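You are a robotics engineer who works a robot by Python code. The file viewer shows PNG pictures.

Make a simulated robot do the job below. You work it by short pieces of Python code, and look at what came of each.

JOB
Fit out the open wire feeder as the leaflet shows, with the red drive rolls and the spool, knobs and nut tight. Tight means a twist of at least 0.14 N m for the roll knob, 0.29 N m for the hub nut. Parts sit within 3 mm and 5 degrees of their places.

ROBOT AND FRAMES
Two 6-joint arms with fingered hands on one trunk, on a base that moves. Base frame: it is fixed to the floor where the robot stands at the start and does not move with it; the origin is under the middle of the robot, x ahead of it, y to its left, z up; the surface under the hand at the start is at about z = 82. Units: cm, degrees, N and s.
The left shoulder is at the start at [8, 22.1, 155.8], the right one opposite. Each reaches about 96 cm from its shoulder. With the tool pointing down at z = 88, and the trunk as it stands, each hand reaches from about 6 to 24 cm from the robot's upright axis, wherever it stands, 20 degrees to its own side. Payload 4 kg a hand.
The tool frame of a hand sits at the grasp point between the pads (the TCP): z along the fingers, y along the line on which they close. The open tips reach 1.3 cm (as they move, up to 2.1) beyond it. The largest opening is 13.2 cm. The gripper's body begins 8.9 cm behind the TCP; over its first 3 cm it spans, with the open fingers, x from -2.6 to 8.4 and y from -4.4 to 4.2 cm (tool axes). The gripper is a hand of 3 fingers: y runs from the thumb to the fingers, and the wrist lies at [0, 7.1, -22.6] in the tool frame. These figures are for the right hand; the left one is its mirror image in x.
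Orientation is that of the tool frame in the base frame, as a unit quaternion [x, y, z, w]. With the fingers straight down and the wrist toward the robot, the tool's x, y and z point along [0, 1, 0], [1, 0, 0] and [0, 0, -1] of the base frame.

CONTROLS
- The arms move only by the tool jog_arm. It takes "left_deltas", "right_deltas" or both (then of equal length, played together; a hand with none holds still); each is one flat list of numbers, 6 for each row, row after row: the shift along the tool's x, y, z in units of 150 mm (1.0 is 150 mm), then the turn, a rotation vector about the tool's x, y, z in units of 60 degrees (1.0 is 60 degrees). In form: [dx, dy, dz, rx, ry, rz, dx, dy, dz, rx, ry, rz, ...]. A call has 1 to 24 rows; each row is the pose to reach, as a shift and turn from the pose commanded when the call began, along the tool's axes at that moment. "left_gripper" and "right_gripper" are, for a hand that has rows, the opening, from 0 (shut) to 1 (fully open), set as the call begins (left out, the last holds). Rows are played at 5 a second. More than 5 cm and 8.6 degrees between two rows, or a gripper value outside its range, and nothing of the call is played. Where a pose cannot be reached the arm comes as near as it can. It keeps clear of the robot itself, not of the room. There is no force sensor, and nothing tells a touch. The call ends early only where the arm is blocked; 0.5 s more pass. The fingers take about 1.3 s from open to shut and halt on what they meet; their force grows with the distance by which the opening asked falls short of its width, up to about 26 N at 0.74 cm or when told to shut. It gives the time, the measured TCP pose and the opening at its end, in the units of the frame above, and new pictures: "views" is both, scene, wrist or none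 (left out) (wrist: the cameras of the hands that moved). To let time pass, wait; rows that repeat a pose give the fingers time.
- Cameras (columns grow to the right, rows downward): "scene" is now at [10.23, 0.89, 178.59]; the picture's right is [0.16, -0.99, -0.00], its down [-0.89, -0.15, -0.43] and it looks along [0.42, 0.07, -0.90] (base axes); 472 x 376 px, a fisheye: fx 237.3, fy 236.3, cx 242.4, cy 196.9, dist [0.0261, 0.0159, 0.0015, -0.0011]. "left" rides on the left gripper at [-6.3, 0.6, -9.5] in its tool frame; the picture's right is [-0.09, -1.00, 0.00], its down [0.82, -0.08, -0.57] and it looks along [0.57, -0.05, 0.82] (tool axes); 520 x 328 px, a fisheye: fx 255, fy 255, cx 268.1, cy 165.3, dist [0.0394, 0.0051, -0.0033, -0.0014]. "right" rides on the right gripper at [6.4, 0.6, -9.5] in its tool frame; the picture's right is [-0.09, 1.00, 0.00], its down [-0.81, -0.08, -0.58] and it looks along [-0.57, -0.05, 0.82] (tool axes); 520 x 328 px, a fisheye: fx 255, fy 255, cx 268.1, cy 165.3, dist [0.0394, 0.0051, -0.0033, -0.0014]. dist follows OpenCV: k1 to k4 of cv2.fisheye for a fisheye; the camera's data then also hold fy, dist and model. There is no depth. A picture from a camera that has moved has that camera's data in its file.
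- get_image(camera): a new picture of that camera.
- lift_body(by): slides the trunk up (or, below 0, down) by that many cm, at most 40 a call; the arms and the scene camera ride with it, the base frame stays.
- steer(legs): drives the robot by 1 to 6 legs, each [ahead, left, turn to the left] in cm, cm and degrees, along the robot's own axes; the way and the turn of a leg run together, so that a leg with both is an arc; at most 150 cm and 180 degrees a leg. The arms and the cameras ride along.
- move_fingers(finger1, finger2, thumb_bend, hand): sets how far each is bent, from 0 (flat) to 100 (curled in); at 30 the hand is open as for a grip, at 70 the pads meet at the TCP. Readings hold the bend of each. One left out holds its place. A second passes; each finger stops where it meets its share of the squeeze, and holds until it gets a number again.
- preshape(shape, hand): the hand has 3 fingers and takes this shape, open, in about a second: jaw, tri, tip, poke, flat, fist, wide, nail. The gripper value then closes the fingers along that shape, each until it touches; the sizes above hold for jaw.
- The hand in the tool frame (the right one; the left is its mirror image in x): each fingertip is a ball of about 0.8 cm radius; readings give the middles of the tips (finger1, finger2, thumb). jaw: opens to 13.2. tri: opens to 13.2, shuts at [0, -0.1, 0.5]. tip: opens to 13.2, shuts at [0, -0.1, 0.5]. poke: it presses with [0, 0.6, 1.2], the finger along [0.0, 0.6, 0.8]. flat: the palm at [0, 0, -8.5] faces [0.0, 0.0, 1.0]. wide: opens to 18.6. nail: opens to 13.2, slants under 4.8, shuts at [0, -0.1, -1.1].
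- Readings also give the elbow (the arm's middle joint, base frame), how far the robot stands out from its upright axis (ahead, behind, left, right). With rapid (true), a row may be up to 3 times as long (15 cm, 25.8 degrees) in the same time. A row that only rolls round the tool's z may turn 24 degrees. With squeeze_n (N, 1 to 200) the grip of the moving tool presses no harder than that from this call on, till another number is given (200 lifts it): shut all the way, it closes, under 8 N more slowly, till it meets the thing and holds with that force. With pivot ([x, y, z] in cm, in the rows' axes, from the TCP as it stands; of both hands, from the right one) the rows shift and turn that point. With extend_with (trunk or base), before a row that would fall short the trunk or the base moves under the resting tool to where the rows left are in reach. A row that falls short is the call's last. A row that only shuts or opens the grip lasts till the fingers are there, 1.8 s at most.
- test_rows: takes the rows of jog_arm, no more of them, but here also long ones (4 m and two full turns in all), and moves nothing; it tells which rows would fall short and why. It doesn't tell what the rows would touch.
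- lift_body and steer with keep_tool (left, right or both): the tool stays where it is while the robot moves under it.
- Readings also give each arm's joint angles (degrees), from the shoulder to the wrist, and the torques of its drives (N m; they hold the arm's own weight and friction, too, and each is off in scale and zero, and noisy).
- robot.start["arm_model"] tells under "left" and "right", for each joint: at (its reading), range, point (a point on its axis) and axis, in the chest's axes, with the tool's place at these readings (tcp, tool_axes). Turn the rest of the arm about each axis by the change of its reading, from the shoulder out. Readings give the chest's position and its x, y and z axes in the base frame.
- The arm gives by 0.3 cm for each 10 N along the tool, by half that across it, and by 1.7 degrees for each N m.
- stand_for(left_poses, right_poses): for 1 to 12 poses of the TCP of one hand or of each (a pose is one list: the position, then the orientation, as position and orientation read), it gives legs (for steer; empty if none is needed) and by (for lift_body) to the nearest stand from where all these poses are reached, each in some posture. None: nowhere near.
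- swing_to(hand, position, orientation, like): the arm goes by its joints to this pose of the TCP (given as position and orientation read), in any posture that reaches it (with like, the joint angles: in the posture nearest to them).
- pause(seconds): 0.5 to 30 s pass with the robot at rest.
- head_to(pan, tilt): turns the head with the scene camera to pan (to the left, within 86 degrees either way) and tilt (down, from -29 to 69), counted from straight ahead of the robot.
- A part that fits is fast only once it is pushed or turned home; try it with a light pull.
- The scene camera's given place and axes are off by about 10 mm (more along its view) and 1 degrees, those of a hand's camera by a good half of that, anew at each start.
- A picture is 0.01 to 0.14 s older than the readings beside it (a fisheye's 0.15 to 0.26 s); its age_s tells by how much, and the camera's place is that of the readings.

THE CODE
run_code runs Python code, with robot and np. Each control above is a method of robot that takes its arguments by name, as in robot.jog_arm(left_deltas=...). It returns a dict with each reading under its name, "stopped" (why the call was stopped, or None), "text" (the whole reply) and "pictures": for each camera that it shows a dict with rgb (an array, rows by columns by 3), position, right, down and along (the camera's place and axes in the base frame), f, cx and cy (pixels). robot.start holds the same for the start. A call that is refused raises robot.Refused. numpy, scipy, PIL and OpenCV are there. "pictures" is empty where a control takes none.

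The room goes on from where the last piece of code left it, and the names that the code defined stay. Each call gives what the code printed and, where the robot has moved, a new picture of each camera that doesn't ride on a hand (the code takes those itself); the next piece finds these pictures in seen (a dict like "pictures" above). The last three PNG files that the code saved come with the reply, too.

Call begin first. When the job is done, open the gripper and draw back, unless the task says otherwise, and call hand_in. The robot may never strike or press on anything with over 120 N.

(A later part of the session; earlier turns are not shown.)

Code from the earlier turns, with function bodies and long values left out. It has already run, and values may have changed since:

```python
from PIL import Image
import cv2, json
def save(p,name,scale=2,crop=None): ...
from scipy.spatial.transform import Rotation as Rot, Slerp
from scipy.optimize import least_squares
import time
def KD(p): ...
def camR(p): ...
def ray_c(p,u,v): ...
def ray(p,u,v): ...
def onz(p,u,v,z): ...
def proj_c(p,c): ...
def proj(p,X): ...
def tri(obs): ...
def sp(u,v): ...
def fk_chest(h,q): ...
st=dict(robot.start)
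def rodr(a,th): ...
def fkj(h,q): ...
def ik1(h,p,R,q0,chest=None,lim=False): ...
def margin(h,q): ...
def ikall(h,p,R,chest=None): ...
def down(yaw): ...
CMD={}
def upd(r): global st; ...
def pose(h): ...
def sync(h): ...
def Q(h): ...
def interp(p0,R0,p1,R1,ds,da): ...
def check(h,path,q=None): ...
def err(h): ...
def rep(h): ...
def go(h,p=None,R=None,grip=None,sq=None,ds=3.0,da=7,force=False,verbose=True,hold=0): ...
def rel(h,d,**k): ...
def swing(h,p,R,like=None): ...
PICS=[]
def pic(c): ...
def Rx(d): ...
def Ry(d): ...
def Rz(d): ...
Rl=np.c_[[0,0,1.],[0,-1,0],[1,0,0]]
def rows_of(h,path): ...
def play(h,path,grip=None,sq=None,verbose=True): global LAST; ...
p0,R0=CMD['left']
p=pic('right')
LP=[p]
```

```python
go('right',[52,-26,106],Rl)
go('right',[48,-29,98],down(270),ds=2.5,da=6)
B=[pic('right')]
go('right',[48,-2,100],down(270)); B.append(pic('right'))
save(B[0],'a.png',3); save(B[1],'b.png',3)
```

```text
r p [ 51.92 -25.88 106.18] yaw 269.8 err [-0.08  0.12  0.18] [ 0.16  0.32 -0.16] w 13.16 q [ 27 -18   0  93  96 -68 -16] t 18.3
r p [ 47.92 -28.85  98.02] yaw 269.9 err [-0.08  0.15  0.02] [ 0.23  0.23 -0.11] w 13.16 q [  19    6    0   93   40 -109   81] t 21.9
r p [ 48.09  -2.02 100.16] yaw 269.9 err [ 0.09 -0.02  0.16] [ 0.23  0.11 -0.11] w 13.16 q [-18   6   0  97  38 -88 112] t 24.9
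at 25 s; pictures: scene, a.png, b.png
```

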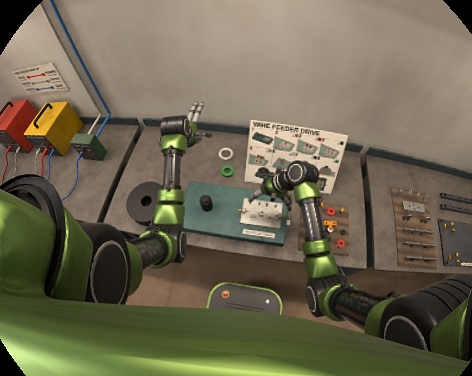

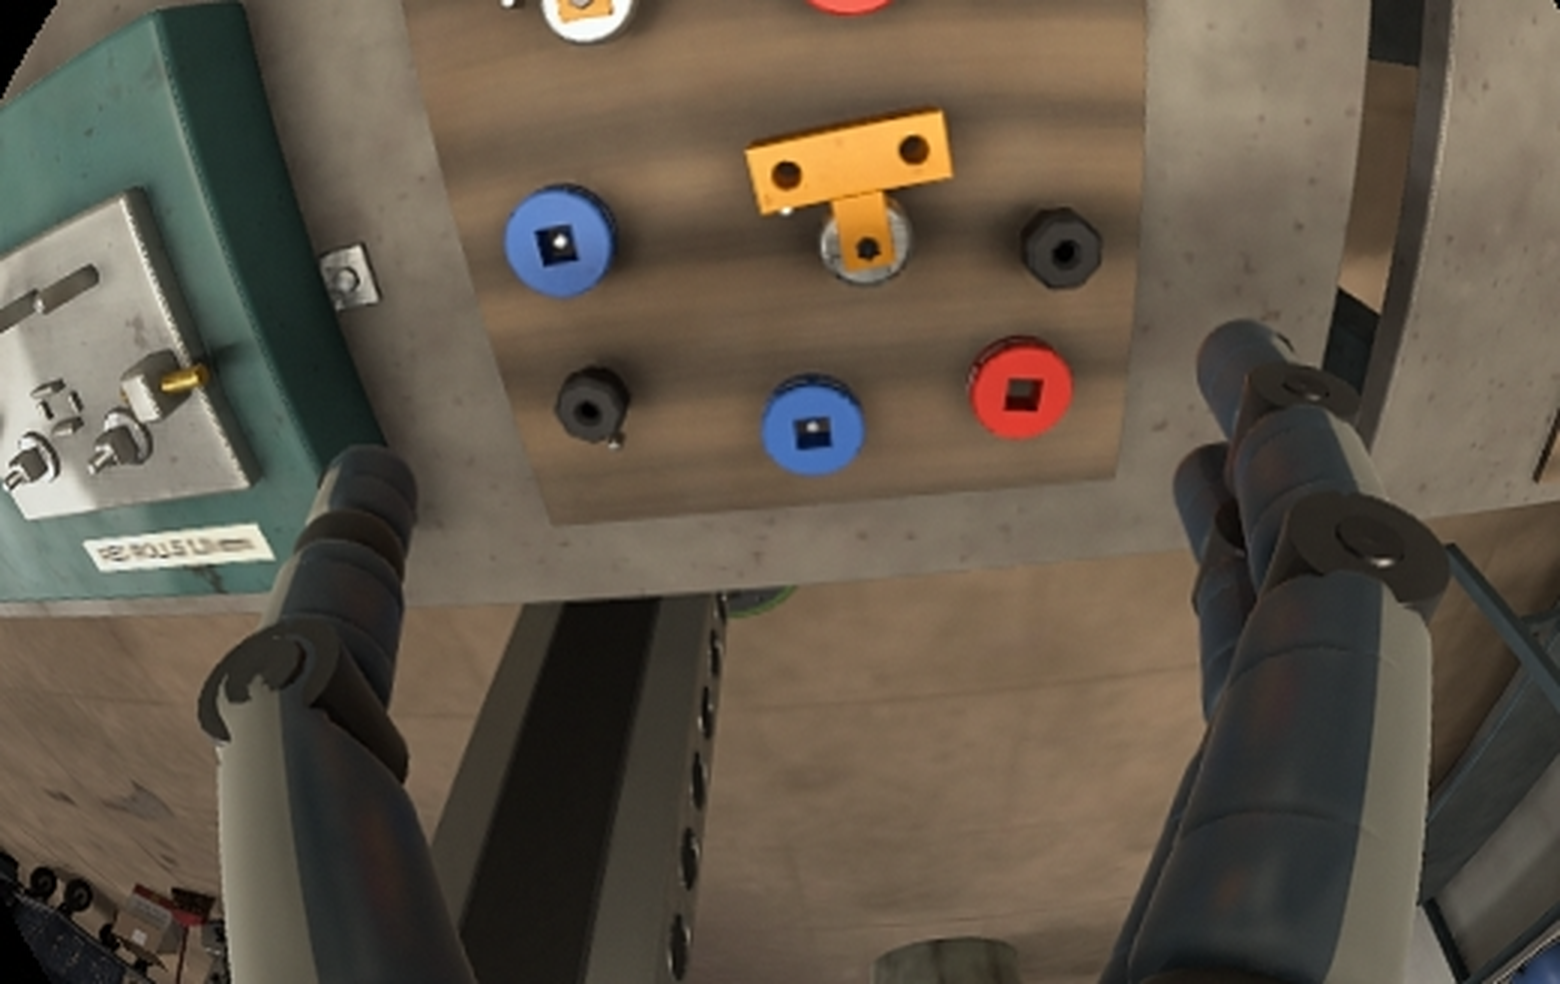

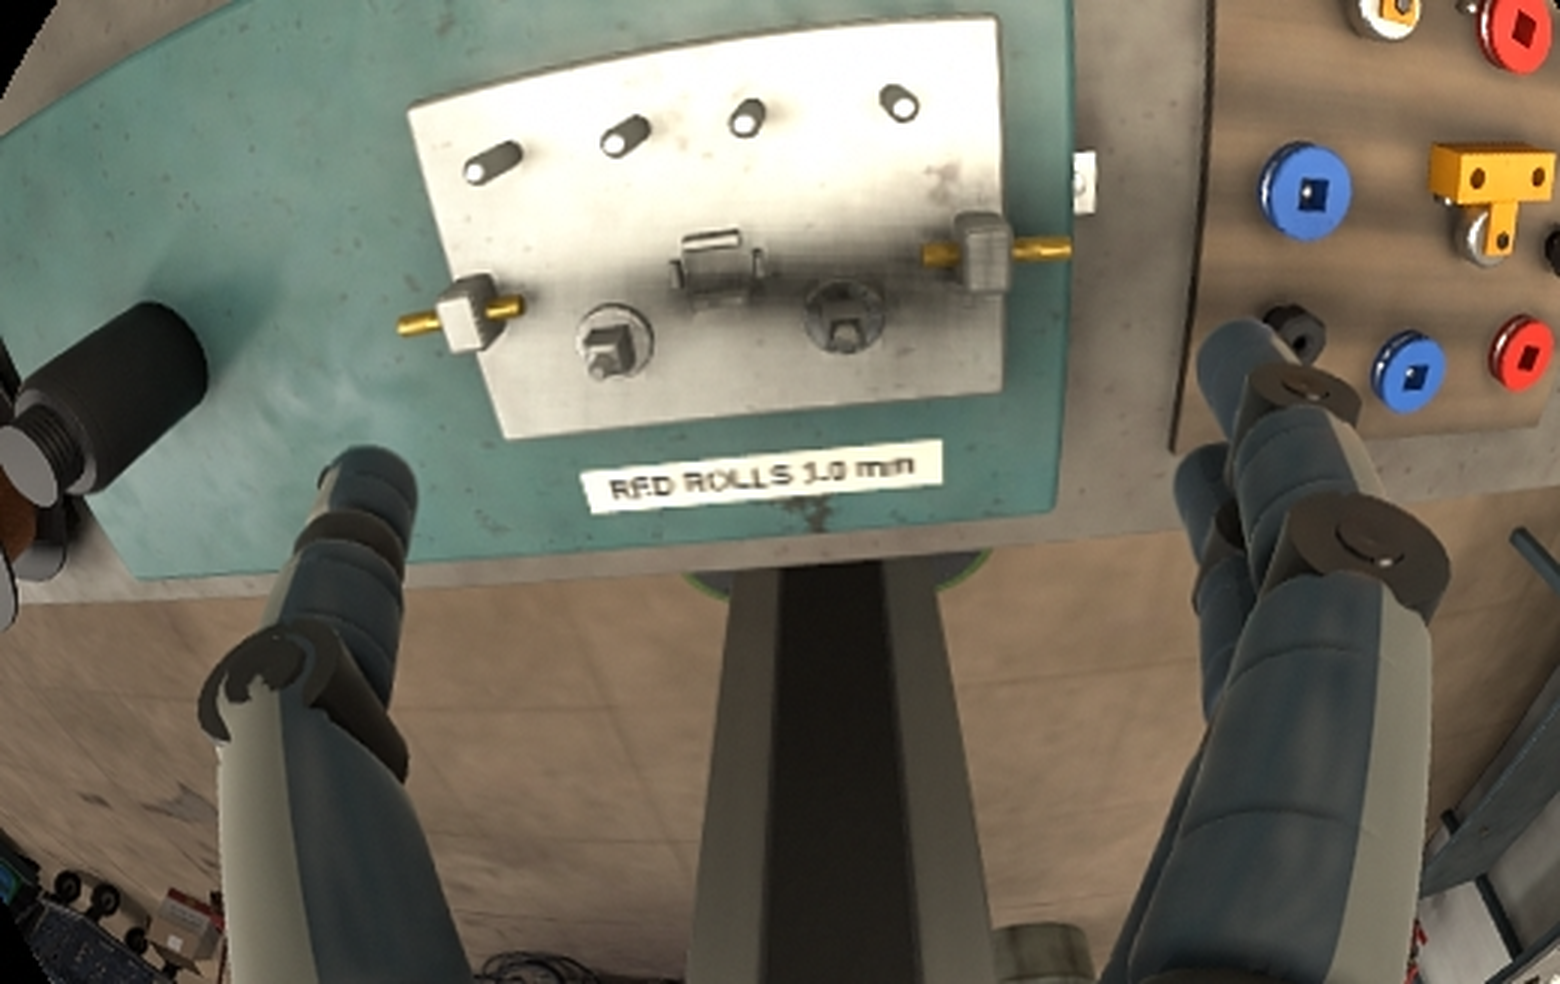

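```python
def view_pose(target,yaw,z,back=3.0):
    # TCP so that target lies in the picture above the fingers
    R=down(yaw); return np.array([target[0],target[1],z])-R[:,0]*(-back)*1.0, R
CAL=list(B)
C0=np.array([46.5,-1.5])
for yaw,z,b in [(270,94,4),(300,95,4),(240,95,4),(240,100,7),(285,99,6)]:
    p,R=view_pose(C0,yaw,z,b)
    try:
        go('right',p,R); CAL.append(pic('right'))
    except Exception as e: print(e)
for y in (-14,-24,-34):
    go('right',[53,y,96],down(262)); CAL.append(pic('right'))
save(CAL[2],'a.png',3); save(CAL[-1],'b.png',3)
```

```text
r p [50.6  -1.6  94.05] yaw 269.9 err [ 0.1  -0.1   0.05] [ 0.23  0.23 -0.11] w 13.16 q [-18  10   0  82  39 -80 105] t 26.0
r p [50.08  0.43 95.13] yaw 300.0 err [ 0.12 -0.07  0.13] [-0.08 -0.14  0.02] w 13.16 q [-20  16   0  76  40 -97  83] t 27.5
r p [49.82 -3.52 95.01] yaw 240.2 err [-0.14 -0.02  0.01] [0.17 0.19 0.2 ] w 13.16 q [-18   3   0  92  28 -66 133] t 29.8
r p [52.62 -5.11 99.97] yaw 239.9 err [ 0.06 -0.11 -0.03] [ 0.14  0.08 -0.13] w 13.16 q [-15   6   0  96  28 -74 134] t 30.7
r p [52.28  0.13 99.08] yaw 284.9 err [-0.02  0.08  0.08] [-0.34 -0.04 -0.05] w 13.16 q [-18  16   0  82  40 -94  98] t 32.5
r p [ 53.21 -13.97  95.96] yaw 261.7 err [ 0.21  0.03 -0.04] [-0.21  0.24 -0.26] w 13.16 q [ -1   9   0  86  39 -88 101] t 34.8
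r p [ 52.88 -24.01  96.06] yaw 261.7 err [-0.12 -0.01  0.06] [-0.1   0.24 -0.26] w 13.16 q [ 11  10   0  85  40 -96  91] t 36.1
r p [ 52.82 -34.09  95.97] yaw 261.7 err [-0.18 -0.09 -0.03] [-0.11  0.12 -0.26] w 13.16 q [  23   15    0   78   39 -102   80] t 37.5
at 37 s; pictures: scene, a.png, b.png
```

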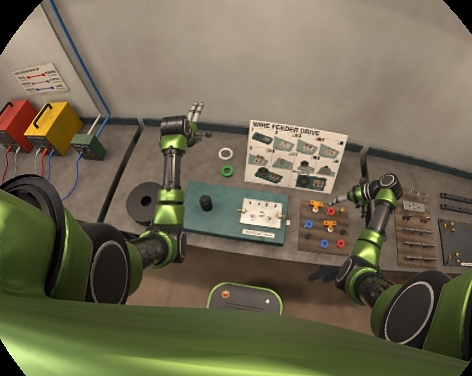

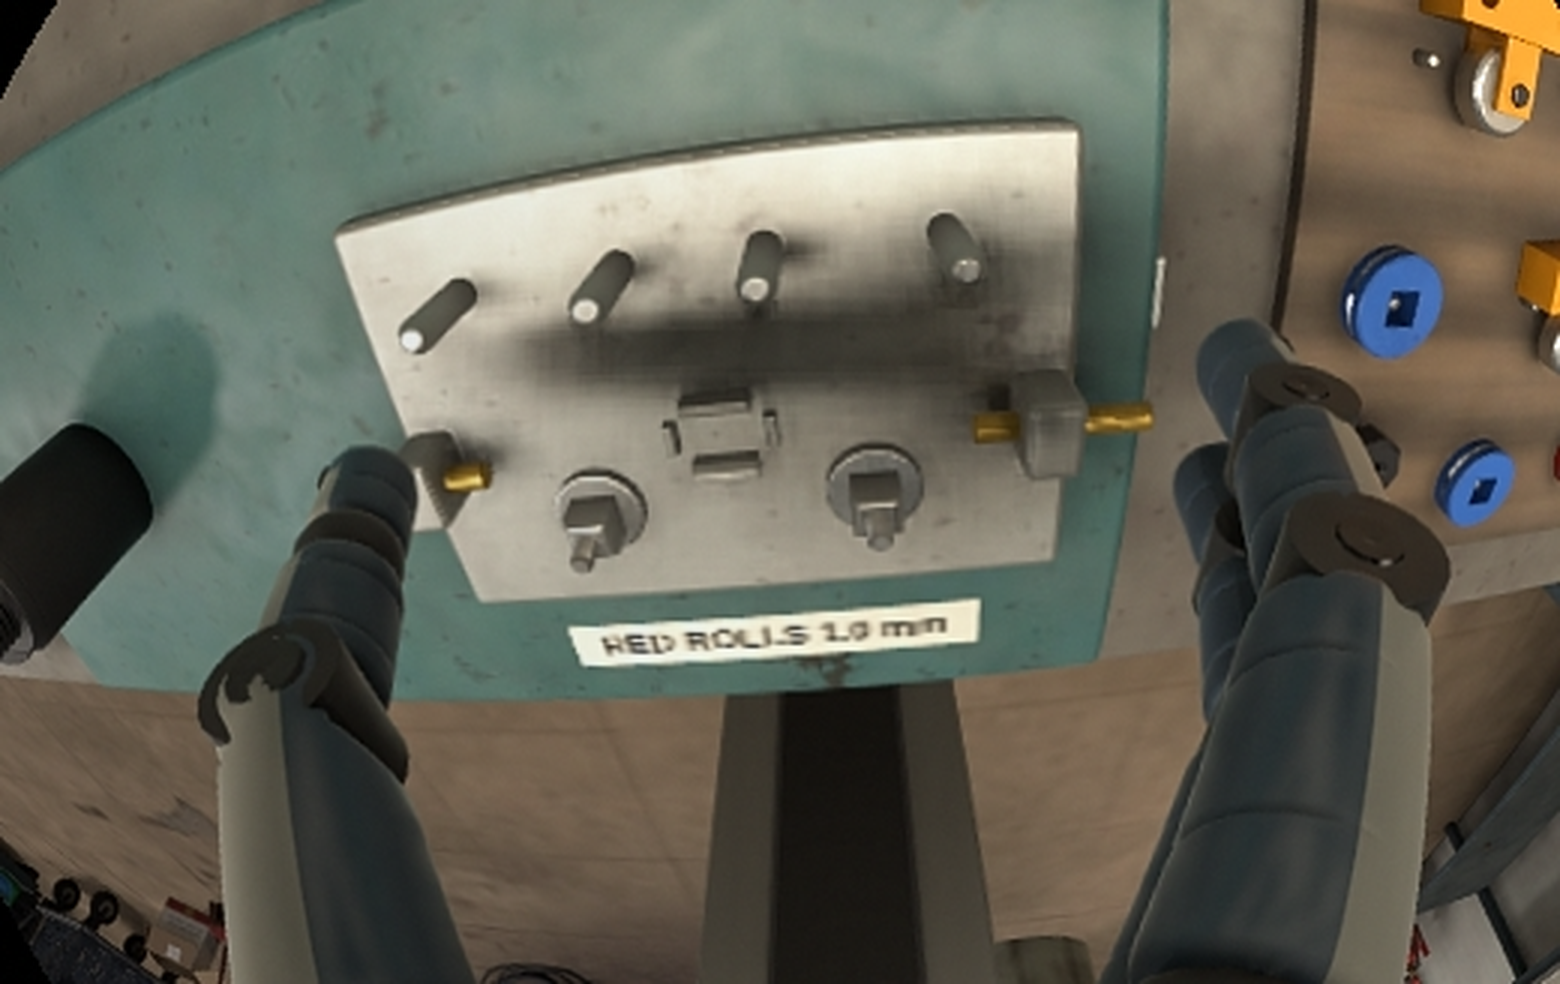

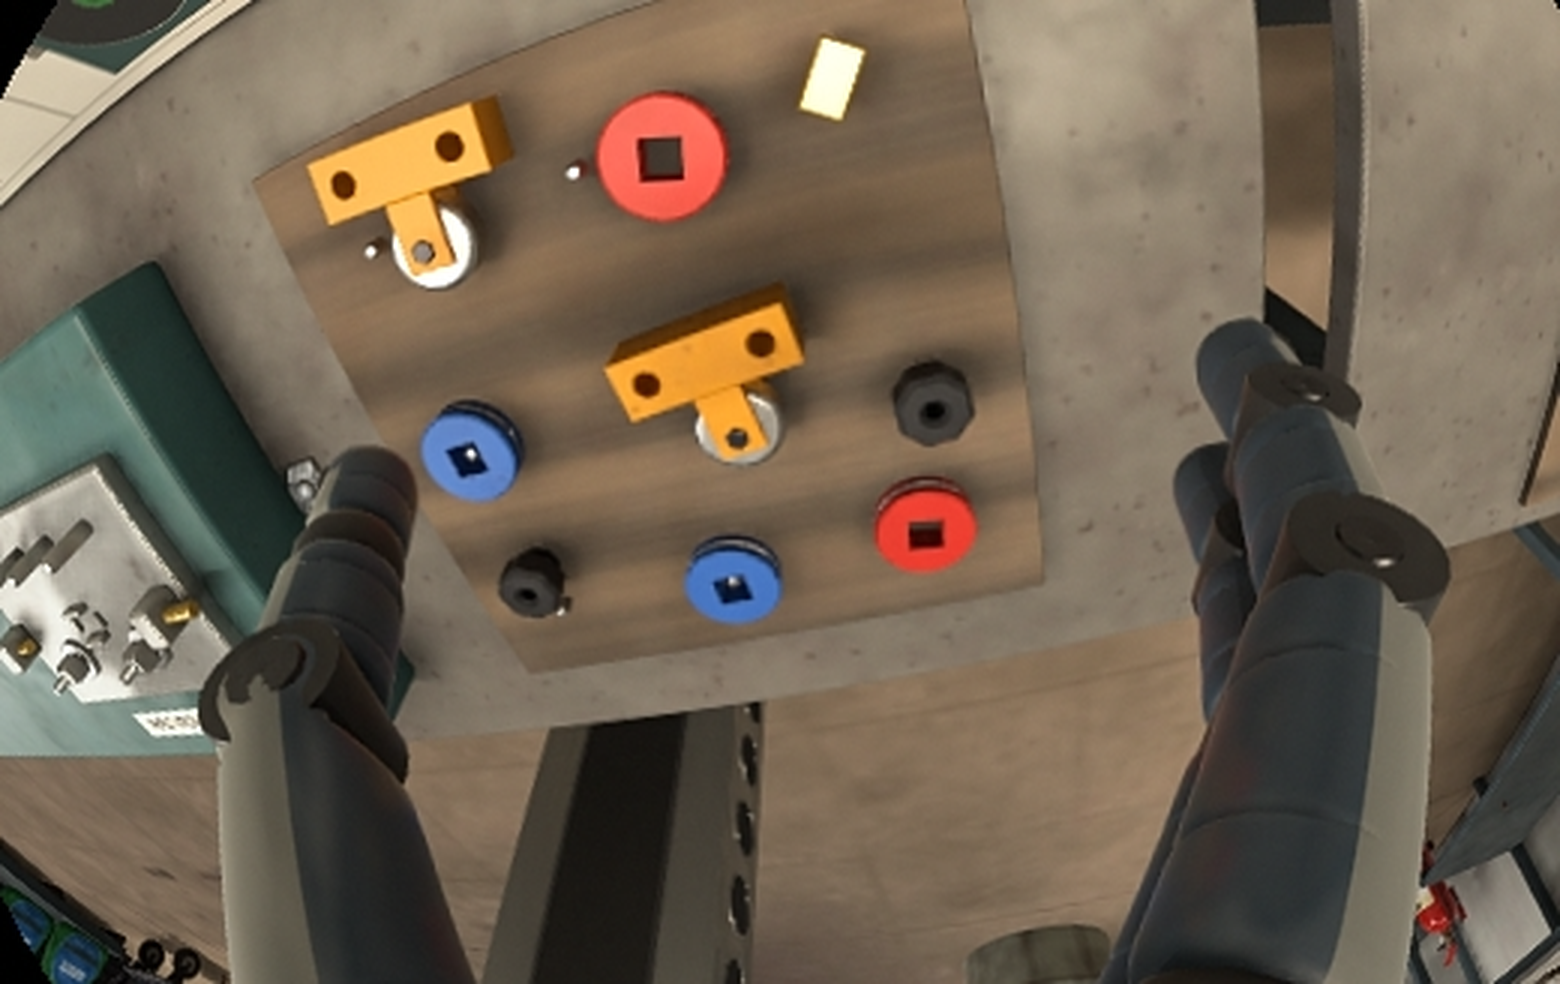

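```python
go('right',[44,-28,106],down(240))
for yaw in range(90,330,15):
    o=ikall('right',[44,-28,106],down(yaw)); print(yaw,[(round(margin('right',q)),np.round(q).astype(int).tolist()) for q in o[:2]])
```

```text
r p [ 44.01 -28.   106.02] yaw 240.1 err [0.01 0.   0.02] [-0.05  0.25  0.09] w 13.16 q [  20   -4    0  118   40 -103  113] t 39.1
90 [(6, [-2, -1, 0, 114, 137, 109, 76]), (6, [-2, -1, 0, 114, -43, -109, -104])]
105 [(15, [-1, -4, 0, 117, 141, 100, 65]), (15, [-1, -4, 0, 117, -39, -100, -115])]
120 [(24, [0, -6, 0, 120, -34, -91, -127]), (18, [0, -6, 0, 120, 146, 91, 53])]
135 [(25, [2, -8, 0, 122, -26, -83, -141]), (10, [2, -8, 0, 122, 154, 83, 39])]
150 [(16, [5, -10, 0, 124, -16, -77, -156]), (0, [5, -10, 0, 124, 164, 77, 24])]
165 [(-1, [8, -11, 0, 124, -5, -74, -173]), (-11, [8, -11, 0, 124, 175, 74, 7])]
180 [(3, [12, -11, 0, 124, 8, -74, 169]), (-8, [12, -11, 0, 124, -172, 74, -11])]
195 [(20, [15, -10, 0, 123, 19, -78, 152]), (3, [15, -10, 0, 123, -161, 78, -28])]
210 [(25, [18, -8, 0, 122, 28, -85, 137]), (12, [18, -8, 0, 122, -152, 85, -43])]
225 [(22, [19, -5, 0, 119, 36, -93, 124]), (20, [19, -5, 0, 119, -144, 93, -56])]
240 [(13, [20, -3, 0, 117, 40, -102, 113]), (13, [20, -3, 0, 117, -140, 102, -67])]
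255 [(4, [20, 0, 0, 114, -137, 111, -78]), (4, [20, 0, 0, 114, 43, -111, 102])]
270 [(-5, [20, 3, 0, 110, -136, 120, -89]), (-5, [20, 3, 0, 111, 44, -120, 91])]
285 [(-14, [19, 5, 0, 108, -137, 129, -101]), (-14, [19, 5, 0, 108, 43, -129, 79])]
300 [(-21, [17, 7, 0, 105, -140, 136, -114]), (-21, [17, 7, 0, 105, 40, -136, 66])]
315 [(-28, [15, 9, 0, 103, -147, 143, -129]), (-28, [15, 9, 0, 103, 33, -143, 51])]
at 39 s; pictures: scene
```

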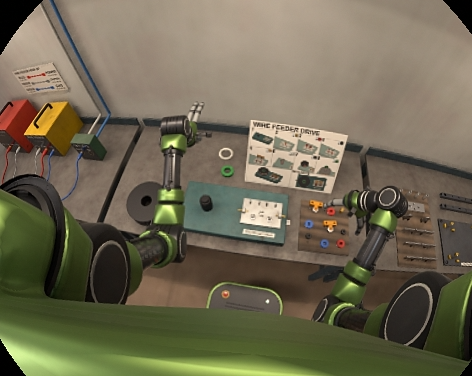

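```python
swing('right',[44,-28,108],down(120),like=[0,-6,0,120,-34,-91,-127])
go('right',[41,-33,96],down(100)); CAL.append(pic('right'))
go('right',[46,-33,93],down(100)); CAL.append(pic('right'))
go('right',[42,-16,98],down(110)); CAL.append(pic('right'))
for yaw,z,b in [(120,98,5),(100,94,4),(150,95,4),(180,95,4),(180,99,7)]:
    p,R=view_pose(C0,yaw,z,b)
    try:
        go('right',p,R); CAL.append(pic('right'))
    except Exception as e: print(e)
save(CAL[11],'a.png',3); save(CAL[-2],'b.png',3); print(len(CAL))
```

```text
r p [ 44.07 -27.95 107.93] yaw 120.0 err [ 0.07  0.05 -0.07] [ 0.36 -0.02  0.02] w 13.16 q [   0   -6    0  123  -34  -94 -129] t 44.2
r p [ 40.96 -33.14  95.94] yaw 100.0 err [-0.04 -0.14 -0.06] [ 0.13 -0.22 -0.02] w 13.16 q [   7  -10    0  107  -38  -84 -108] t 45.7
r p [ 46.18 -33.    93.14] yaw 100.0 err [0.18 0.   0.14] [ 0.1   0.12 -0.02] w 13.16 q [   6   -2    0   94  -39  -82 -104] t 46.7
r p [ 41.98 -15.87  97.94] yaw 109.8 err [-0.02  0.13 -0.06] [-0.32 -0.17 -0.19] w 13.16 q [-22  -7   0 107 -41 -99 -95] t 48.7
r p [42.15 -3.88 97.98] yaw 119.9 err [-0.02  0.12 -0.02] [-0.22 -0.06 -0.09] w 13.16 q [ -39    1    0   99  -41 -103  -90] t 50.7
r p [42.51 -2.26 93.93] yaw 100.1 err [-0.05 -0.07 -0.07] [-0.24  0.09  0.1 ] w 13.16 q [ -39    7    0   85  -37 -110  -68] t 51.8
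r p [44.51 -5.04 95.04] yaw 150.1 err [ 0.01 -0.08  0.04] [-0.2  -0.11  0.1 ] w 13.16 q [ -34   -3    0   98  -37  -78 -114] t 53.8
r p [46.55 -5.55 94.97] yaw 180.0 err [ 0.05 -0.05 -0.03] [-0.16  0.16  0.  ] w 13.16 q [ -28   -4    0  100  -20  -60 -148] t 55.2
r p [46.48 -8.49 99.12] yaw 179.8 err [-0.02  0.01  0.12] [-0.08  0.08 -0.16] w 13.16 q [ -24   -6    0  108  -16  -66 -155] t 56.0
18
at 56 s; pictures: scene, a.png, b.png
```

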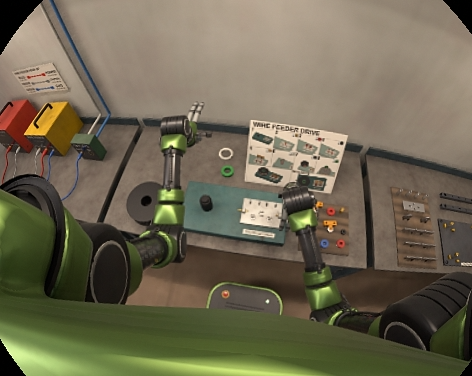

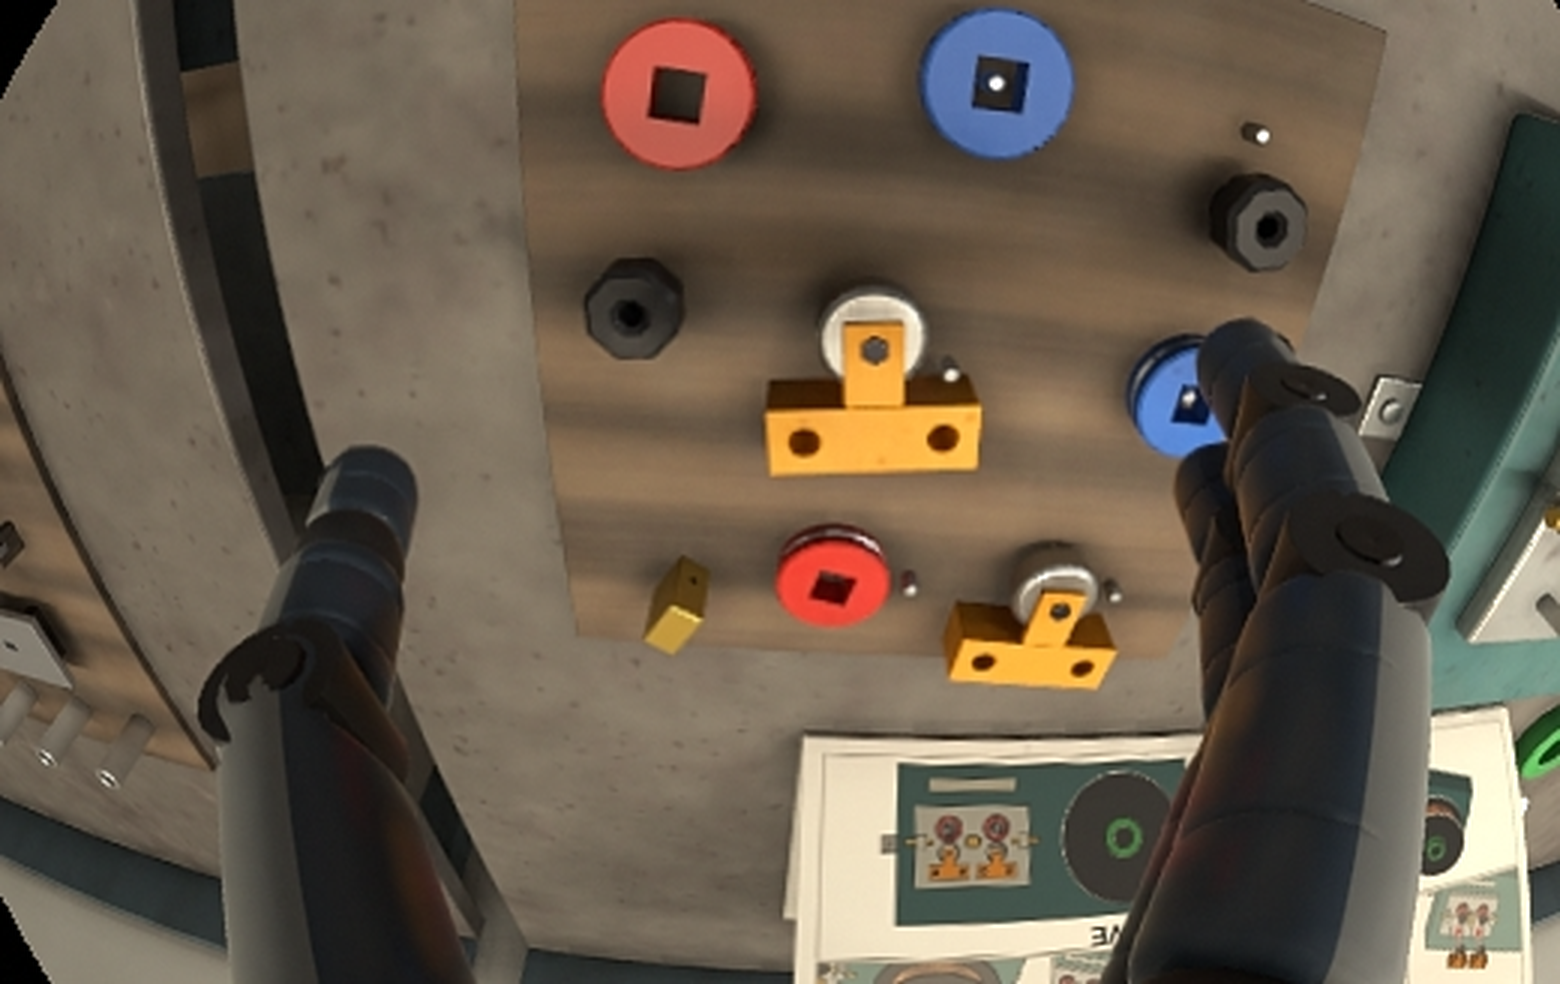

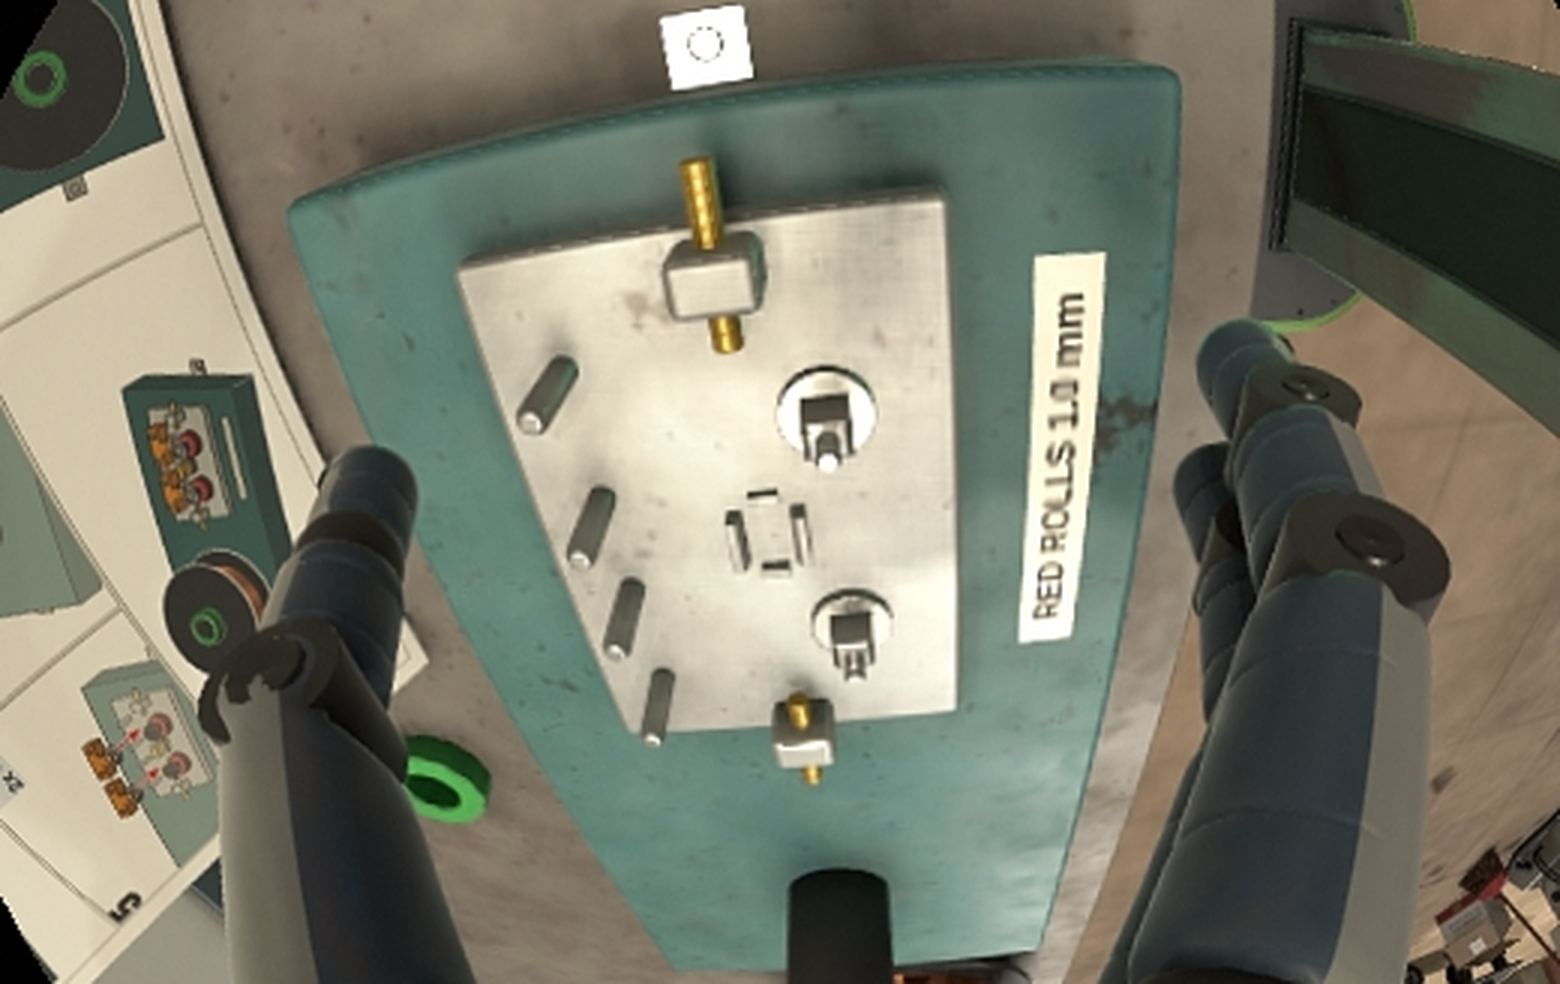

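```python
def ortho(p,cx,cy,z,half,res):
    # image: up = +x, left = +y ; res px per cm
    hx,hy=(half,half) if np.isscalar(half) else half
    xs=cx+hx-(np.arange(int(2*hx*res))+.5)/res; ys=cy+hy-(np.arange(int(2*hy*res))+.5)/res
    X,Y=np.meshgrid(xs,ys,indexing='ij')
    uv=proj(p,np.c_[X.ravel(),Y.ravel(),np.full(X.size,z)]).reshape(X.shape+(2,)).astype(np.float32)
    return cv2.remap(p['rgb'],uv[...,0],uv[...,1],cv2.INTER_CUBIC),uv,xs,ys
FM=np.full((328,520),255,np.uint8)
cv2.fillPoly(FM,[np.array([[100,145],[142,142],[145,260],[165,328],[60,328],[60,215]]),np.array([[392,100],[435,100],[490,180],[485,328],[358,328],[385,200]])],0)
FM[:4]=0;FM[-4:]=0;FM[:,:25]=0;FM[:,-10:]=0
sift=cv2.SIFT_create(contrastThreshold=0.012)
def feats(p,cx,cy,z,half,mask=FM):
    im,uv,xs,ys=ortho(p,cx,cy,z,half,20)
    m=cv2.remap(mask,uv[...,0],uv[...,1],cv2.INTER_NEAREST)
    g=cv2.cvtColor(im,cv2.COLOR_RGB2GRAY)
    k=sift.detect(g,m); seen_=set(); kk=[]
    for a in k:
        key=(round(a.pt[0]),round(a.pt[1]))
        if key in seen_ or a.size>16: continue
        seen_.add(key); a.angle=0; kk.append(a)
    k,d=sift.compute(g,kk)
    if d is None: return np.zeros((0,3)),np.zeros((0,2)),np.zeros((0,128))
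    pt=np.array([a.pt for a in k])-0.25
    W=np.c_[xs[0]-pt[:,1]/20,ys[0]-pt[:,0]/20,np.full(len(pt),z)]
    return W,proj(p,W),d
def matchset(pics,cx,cy,z,half,rad=2.0,mask=FM):
    F=[feats(p,cx,cy,z,half,mask) for p in pics]; M=[]
    for i in range(len(F)):
        for j in range(i+1,len(F)):
            Wi,ui,di=F[i]; Wj,uj,dj=F[j]
            if len(Wi)<2 or len(Wj)<2: continue
            D=np.sqrt(np.maximum((di**2).sum(1)[:,None]+(dj**2).sum(1)[None]-2*di@dj.T,0))
            D[np.linalg.norm(Wi[:,None]-Wj[None],axis=2)>rad]=1000
            b=D.argmin(1); s=np.sort(D,1)
            for a in range(len(Wi)):
                if s[a,0]<230 and s[a,0]<.7*s[a,1] and D[:,b[a]].argmin()==a: M.append((i,j,ui[a],uj[b[a]]))
    return M
t0=time.time()
M1=matchset(CAL,46,0,86,(13,20)); M2=matchset(CAL,48,-30,82.3,(17,19))
print(len(M1),len(M2),time.time()-t0)
def prep(pics,M):
    I=np.array([m[0] for m in M]); J=np.array([m[1] for m in M])
    a=np.array([ray_c(pics[m[0]],*m[2]) for m in M]); b=np.array([ray_c(pics[m[1]],*m[3]) for m in M])
    return I,J,a,b
def epi(x,pics,D,per=None,ret=False):
    I,J,a,b=D
    dR=Rot.from_rotvec(np.radians(x[3:6])).as_matrix()
    Rs=np.array([camR(p)@dR for p in pics]); os_=np.array([p['position']+camR(p)@x[:3] for p in pics])
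    if per is not None:
        Rs=Rot.from_rotvec(np.radians(per[:,3:])).as_matrix()@Rs; os_=os_+per[:,:3]
    da=np.einsum('nij,nj->ni',Rs[I],a); db=np.einsum('nij,nj->ni',Rs[J],b); w=os_[J]-os_[I]
    n=np.cross(da,db); nn=np.linalg.norm(n,axis=1)
    ta=(np.cross(w,db)*n).sum(1)/nn**2; tb=(np.cross(w,da)*n).sum(1)/nn**2
    X=(os_[I]+da*ta[:,None]+os_[J]+db*tb[:,None])/2
    r=(w*n).sum(1)/nn/np.sqrt(ta**2+tb**2)*255
    return (r,X) if ret else r
D=prep(CAL,M1+M2)
s=least_squares(lambda x:epi(x,CAL,D),np.zeros(6),loss='cauchy',f_scale=0.7)
r,X=epi(s.x,CAL,D,ret=True)
print(np.round(s.x,3),np.median(np.abs(epi(np.zeros(6),CAL,D))),np.median(np.abs(r)))
print(np.sqrt(np.diag(np.linalg.inv(s.jac.T@s.jac)))*.5)
ok=np.abs(r)<1
h,e=np.histogram(X[ok,2],bins=np.arange(80,92,.2)); print([(round(a,1),b) for a,b in zip(e,h) if b>10])
```

```text
4693 1421 23.595486164093018
[ 0.35 -3.08  4.71  0.39 -0.3  -0.18] 1.2414737495192547 0.7394843365474962
[0.01 0.29 0.41 0.03 0.02 0.01]
[(np.float64(80.0), np.int64(19)), (np.float64(80.2), np.int64(16)), (np.float64(80.4), np.int64(18)), (np.float64(80.6), np.int64(76)), (np.float64(80.8), np.int64(150)), (np.float64(81.0), np.int64(244)), (np.float64(81.2), np.int64(664)), (np.float64(81.4), np.int64(608)), (np.float64(81.6), np.int64(172)), (np.float64(81.8), np.int64(87)), (np.float64(82.0), np.int64(58)), (np.float64(82.2), np.int64(76)), (np.float64(82.4), np.int64(98)), (np.float64(82.6), np.int64(91)), (np.float64(82.8), np.int64(59)), (np.float64(83.0), np.int64(35)), (np.float64(83.2), np.int64(21)), (np.float64(83.4), np.int64(20)), (np.float64(83.6), np.int64(15)), (np.float64(83.8), np.int64(17)), (np.float64(84.0), np.int64(14)), (np.float64(84.2), np.int64(16)), (np.float64(84.4), np.int64(16))]
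at 56 s; pictures: none, as the robot has not moved
```

```python
def cam_look(h,target,R,dist):
    # TCP such that the camera looks at target (a bit above picture centre) from dist
    sx=1 if h=='right' else -1
    cpos=np.array([6.4*sx,.6,-9.5]); d=np.array([-.42*sx,-.04,.905])
    return np.array(target)-R@(cpos+d*dist)
T0=[46.5,-1.5,86.5]
for yaw,tx,ty in [(160,0,30),(160,0,-25),(150,-28,0),(150,28,0),(130,25,20)]:
    R=down(yaw)@Rx(tx)@Ry(ty); p=cam_look('right',T0,R,25)
    tips=np.array(st['right_fingertips'])@R.T+p
    print(yaw,tx,ty,p,tips[:,2].min(),tips[:,0].max(),(p+R@[0,7.1,-22.6]),check('right',interp(*CMD['right'],p,R,3,7))[:2])
```

```text
160 0 30 [47.15  1.47 99.92] 98.82026945258932 54.102743867880704 [ 44.35  14.51 119.49] (np.float64(19.779350820880424), np.float64(9.641619766931328))
160 0 -25 [ 42.96 -10.07  96.66] 95.72160660512384 50.05292033214687 [ 33.02 -16.61 117.15] (np.float64(20.93536776009617), np.float64(4.195379885958538))
150 -28 0 [49.48 -7.96 98.28] 94.34984312310561 55.00895548607786 [ 53.24 -10.13 121.56] (np.float64(20.090018527776834), np.float64(4.765598994617108))
150 28 0 [38.81 -1.79 97.9 ] 93.98344023112179 44.71855995998843 [ 24.19   6.65 114.52] (np.float64(24.80403575822227), np.float64(12.756581366203989))
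130 25 20 [43.02  3.63 98.78] 94.83765123790909 47.37743183385586 [ 39.04  20.41 115.03] (np.float64(1.0234428766517283), np.float64(10.525116153078358))
at 56 s; pictures: none, as the robot has not moved
```

```python
for yaw,tx,ty in [(160,0,-25),(150,-28,0),(160,0,28),(150,28,0)]:
    R=down(yaw)@Rx(tx)@Ry(ty); p=cam_look('right',T0,R,25)
    go('right',p,R); CAL.append(pic('right'))
go('right',[46,-10,100],down(160))
M1=matchset(CAL,46,0,86,(13,20))
D=prep(CAL,M1+M2); N=len(CAL)
def bundle(pics,D,x0=np.zeros(6)):
    N=len(pics)
    def f(x):
        per=x[6:].reshape(N,6)
        r=epi(x[:6],pics,D,per)
        r=np.sign(r)*np.sqrt(np.log1p((r/.4)**2))*.5
        return np.r_[r,(per/[.04,.04,.04,.12,.12,.12]).ravel(),x[:6]/[.6,.6,.6,.7,.7,.7]]
    s=least_squares(f,np.r_[x0,np.zeros(6*N)],max_nfev=40)
    per=s.x[6:].reshape(N,6); r,X=epi(s.x[:6],pics,D,per,True)
    print('cal',np.round(s.x[:6],3).tolist(),'sd',np.round(np.sqrt(np.diag(np.linalg.inv(s.jac.T@s.jac)))[:6],3).tolist(),'med',np.median(np.abs(r)),'per sd',np.round(per.std(0),3).tolist())
    return s.x[:6],per,r,X
xc,per,r,X=bundle(CAL,D)
ok=np.abs(r)<.5
h,e=np.histogram(X[ok,2],bins=np.arange(80,92,.1)); print([(round(float(a),1),int(b)) for a,b in zip(e,h) if b>20])
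```

```text
r p [ 42.97 -10.04  96.8 ] yaw 159.9 err [0.01 0.03 0.14] [ 0.08  0.1  -0.09] w 13.16 q [ -12  -19    0  113   -6  -47 -136] t 57.6
r p [49.45 -7.99 98.22] yaw 150.0 err [-0.03 -0.03 -0.06] [ 0.05  0.04 -0.  ] w 13.16 q [ -15   13    0   86   -8  -90 -136] t 59.3
r p [47.08  1.07 99.92] yaw 160.0 err [ 0.09  0.04 -0.09] [0.09 0.04 0.02] w 13.16 q [ -45   19    0   75  -48  -95 -130] t 61.2
r p [38.74 -1.94 97.89] yaw 150.0 err [-0.07 -0.15 -0.01] [-0.14  0.17 -0.11] w 13.16 q [-61  -8   0  98 -68 -91 -90] t 63.0
r p [ 45.87 -10.07 100.  ] yaw 160.0 err [-0.13 -0.07  0.  ] [0.03 0.16 0.05] w 13.16 q [ -25   -6    0  109  -28  -75 -135] t 64.7
cal [0.301, 0.197, -0.207, 0.202, -0.143, -0.361] sd [0.019, 0.039, 0.061, 0.05, 0.05, 0.057] med 0.1662187320616442 per sd [0.038, 0.056, 0.057, 0.108, 0.138, 0.326]
[(81.8, 26), (81.9, 50), (82.0, 134), (82.1, 151), (82.2, 88), (82.3, 48), (82.4, 45), (82.5, 29), (82.7, 28), (82.8, 38), (82.9, 22), (83.0, 21), (83.5, 31), (83.6, 26), (83.9, 27), (84.1, 40), (84.2, 25), (84.6, 28), (84.7, 32), (84.8, 51), (84.9, 63), (85.0, 46), (85.1, 25), (86.7, 33), (86.8, 80), (86.9, 197), (87.0, 1640), (87.1, 3023), (87.2, 316), (87.3, 77), (87.4, 43), (87.5, 31), (87.7, 21), (88.0, 41), (88.1, 73), (88.2, 238), (88.3, 239), (88.4, 93), (88.5, 84), (88.6, 52), (89.3, 21), (89.4, 24), (89.5, 21)]
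at 65 s; pictures: scene
```

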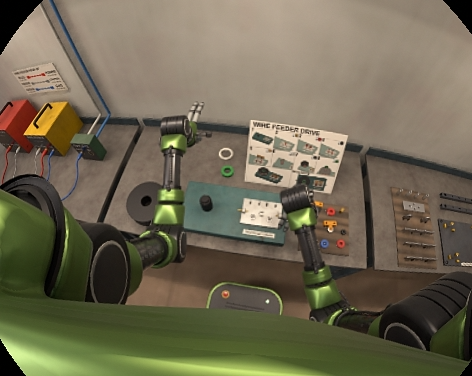

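```python
XC={'right':xc,'left':np.zeros(6)}
def corr(p,per=None):
    x=XC[p['cam']]; R0=camR(p); R=R0@Rot.from_rotvec(np.radians(x[3:6])).as_matrix(); o=p['position']+R0@x[:3]
    if per is not None: R=Rot.from_rotvec(np.radians(per[3:])).as_matrix()@R; o=o+per[:3]
    q=dict(p); q.update(position=o,right=R[:,0],down=R[:,1],along=R[:,2],raw=p); return q
CC=[corr(p,per[i]) for i,p in enumerate(CAL)]
for i,p in enumerate(CAL): print(i,p['tool'][0],int(np.degrees(np.arctan2(p['tool'][1][1,1],p['tool'][1][0,1]))%360),per[i])
def cp(h): return corr(pic(h))
from PIL import ImageDraw
def ogrid(p,cx,cy,z,half,res,step=1,marks=(),label=None):
    im,uv,xs,ys=ortho(p,cx,cy,z,half,res); I=Image.fromarray(im); d=ImageDraw.Draw(I,'RGBA')
    hx,hy=(half,half) if np.isscalar(half) else half
    if step:
        for x in np.arange(np.ceil((cx-hx)/step)*step,cx+hx,step):
            v=(cx+hx-x)*res; d.line([(0,v),(I.width,v)],fill=(0,255,255,60)); d.text((1,v-10),'%g'%round(x,2),fill=(255,0,255,255))
        for y in np.arange(np.ceil((cy-hy)/step)*step,cy+hy,step):
            u=(cy+hy-y)*res; d.line([(u,0),(u,I.height)],fill=(0,255,255,60)); d.text((u+2,1),'%g'%round(y,2),fill=(255,0,255,255))
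    for m in marks:
        m=np.atleast_2d(m); pts=[((cy+hy-a[1])*res,(cx+hx-a[0])*res) for a in m]
        if len(pts)==1: u,v=pts[0]; d.line([(u-4,v),(u+4,v)],fill=(255,0,0,255)); d.line([(u,v-4),(u,v+4)],fill=(255,0,0,255))
        else: d.line(pts,fill=(0,255,0,200))
    if label: d.text((I.width-90,I.height-12),str(label),fill=(255,0,0,255))
    return I
def sheet(ims,name,cols=3):
    w=max(i.width for i in ims); h=max(i.height for i in ims); rows=-(-len(ims)//cols)
    S_=Image.new('RGB',(w*min(cols,len(ims)),h*rows))
    for k,i in enumerate(ims): S_.paste(i,((k%cols)*w,(k//cols)*h))
    S_.save(name)
sheet([ogrid(CC[i],47,-1,88.3,(6.5,9.5),40,label=i) for i in (1,2,14,16)],'a.png',2)
```

```text
0 [ 47.92 -28.85  98.02] 269 [ 0.02 -0.02  0.   -0.2  -0.17  0.12]
1 [ 48.09  -2.02 100.16] 269 [-0.01  0.07  0.03  0.12  0.04 -0.04]
2 [50.6  -1.6  94.05] 269 [-0.08 -0.04  0.18 -0.1   0.39  0.14]
3 [50.08  0.43 95.13] 300 [ 0.03  0.03 -0.    0.02 -0.03 -0.06]
4 [49.82 -3.52 95.01] 240 [-0.01 -0.05  0.04  0.02  0.08  0.23]
5 [52.62 -5.11 99.97] 239 [-0.01  0.   -0.04 -0.03 -0.05 -0.04]
6 [52.28  0.13 99.08] 284 [ 0.04 -0.05  0.01 -0.04  0.02 -0.21]
7 [ 53.21 -13.97  95.96] 261 [ 0.06  0.01 -0.04 -0.04 -0.15  0.02]
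8 [ 52.88 -24.01  96.06] 261 [-0.02  0.01 -0.06  0.08 -0.09  0.01]
9 [ 52.82 -34.09  95.97] 261 [ 0.03 -0.03  0.03 -0.01 -0.07 -0.03]
10 [ 40.96 -33.14  95.94] 99 [-0.06  0.05  0.02  0.07  0.13  0.35]
11 [ 46.18 -33.    93.14] 99 [ 0.02 -0.02 -0.04 -0.03  0.01 -0.13]
12 [ 41.98 -15.87  97.94] 109 [-0.   -0.04 -0.04 -0.16 -0.01  0.08]
13 [42.15 -3.88 97.98] 119 [-0.03  0.06 -0.02  0.04  0.08  0.02]
14 [42.51 -2.26 93.93] 100 [-0.07 -0.13  0.11 -0.32 -0.14  0.98]
15 [44.51 -5.04 95.04] 150 [ 0.01  0.06 -0.07  0.08  0.29 -0.87]
16 [46.55 -5.55 94.97] 179 [-0.05 -0.02  0.   -0.07  0.14 -0.57]
17 [46.48 -8.49 99.12] 179 [ 0.02  0.12 -0.08  0.11 -0.04  0.05]
18 [ 42.97 -10.04  96.8 ] 159 [ 0.04  0.05 -0.01  0.11  0.    0.01]
19 [49.45 -7.99 98.22] 150 [ 0.   -0.05 -0.    0.02 -0.15  0.05]
20 [47.08  1.07 99.92] 160 [ 0.04  0.05 -0.05  0.06 -0.09 -0.1 ]
21 [38.74 -1.94 97.89] 150 [ 0.02 -0.05  0.01 -0.11 -0.08 -0.01]
at 65 s; pictures: a.png
```

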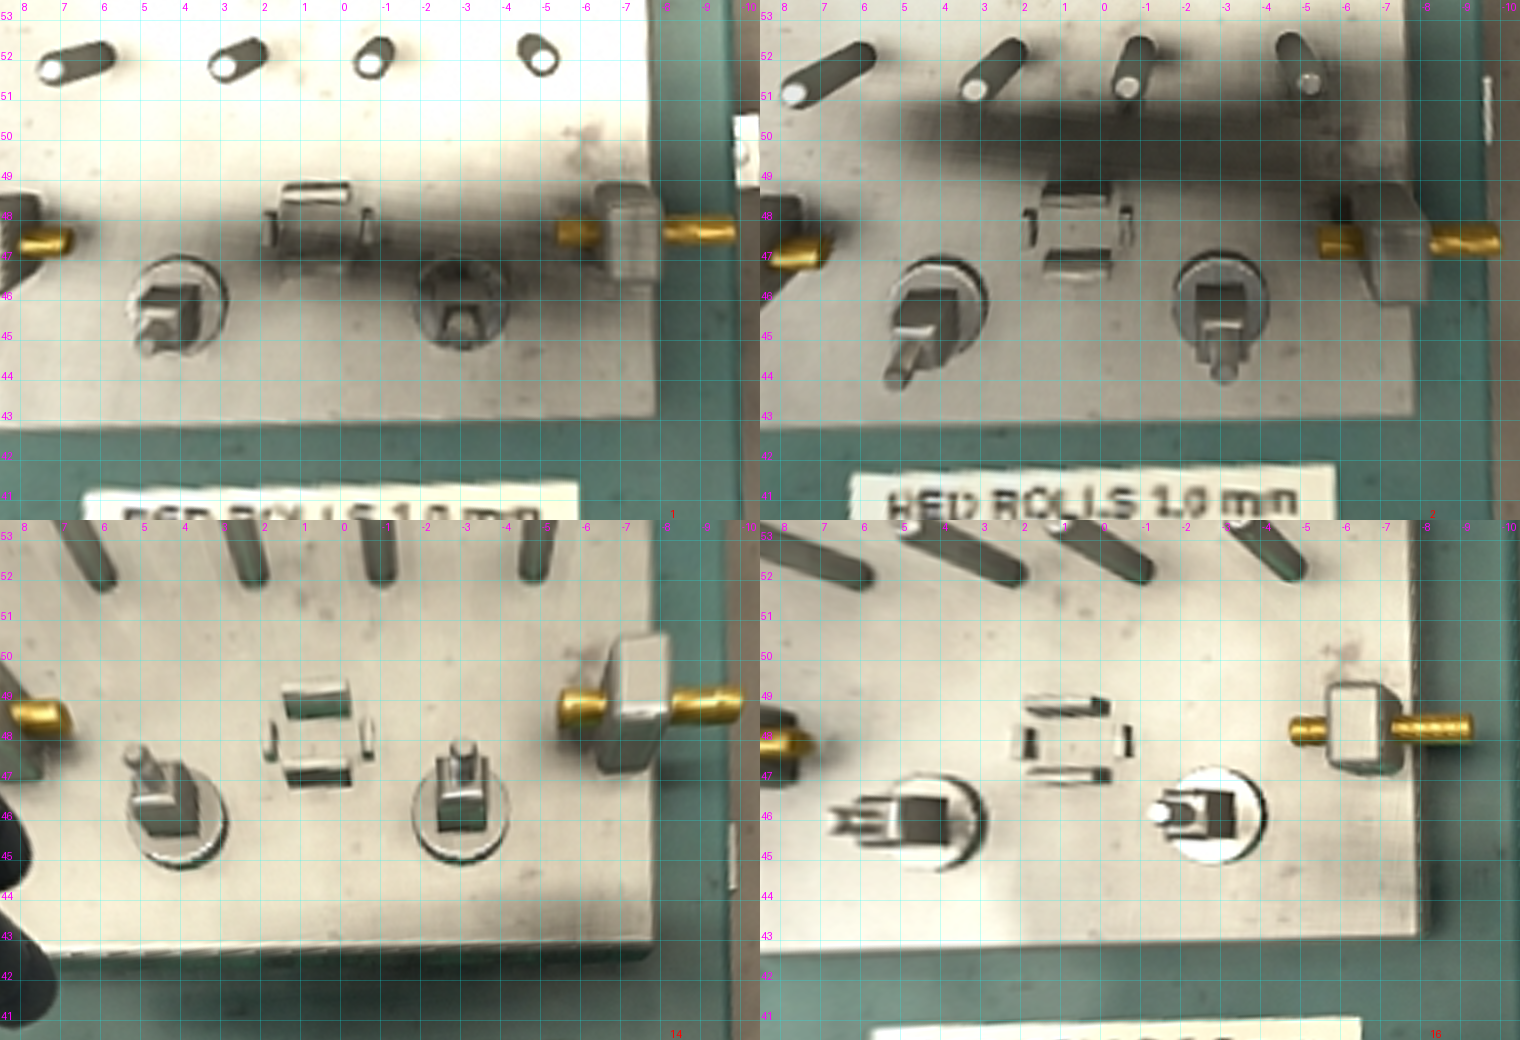

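```python
def pic(c,wait=True):
    if wait: upd(robot.pause(seconds=0.5))
    p=robot.get_image(camera=c)['pictures'][c]
    if c!='scene': p['tool']=pose(c); p['tips']=np.array(st[c+'_fingertips'])
    p['cam']=c; p['id']=len(PICS); PICS.append(p); return p
def tri_o(obs,z):
    return tri([(p,*proj(p,[x,y,z])[0]) for p,x,y in obs])
print('studR',tri_o([(CC[2],44.2,-3.08),(CC[14],47.8,-3.05),(CC[16],46.18,-1.45)],88.3))
print('studL',tri_o([(CC[2],44.07,5.08),(CC[14],47.65,5.1)],88.3))
print('pin4',tri_o([(CC[1],52.0,-5.02),(CC[2],51.42,-5.2),(CC[16],53.5,-3.5)],88.3))
print('pin3',tri_o([(CC[1],51.9,-.72),(CC[2],51.32,-.65),(CC[16],53.45,.95)],88.3))
print('pin1',tri_o([(CC[1],51.77,7.2),(CC[2],51.15,7.65)],88.3))
sheet([ogrid(CC[i],47,-29.5,83.5,(12,12),31,label=i) for i in (8,9,10,11)],'a.png',2)
```

```text
studR (array([46.09, -2.96, 90.64]), [array([-0.3,  0.1]), array([0.1, 0.4]), array([ 0.2, -0.5])])
studL (array([45.96,  3.97, 90.6 ]), [array([ 0., -0.]), array([0., 0.])])
pin4 (array([52.3 , -4.76, 90.82]), [array([-0.1, -0.1]), array([ 0.3, -0. ]), array([0.1, 0.1])])
pin3 (array([52.23, -0.97, 90.83]), [array([-0.1, -0.3]), array([ 0.7, -0.3]), array([0.5, 0.4])])
pin1 (array([52.1 ,  5.98, 90.89]), [array([0., 0.]), array([-0., -0.])])
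at 65 s; pictures: a.png
```

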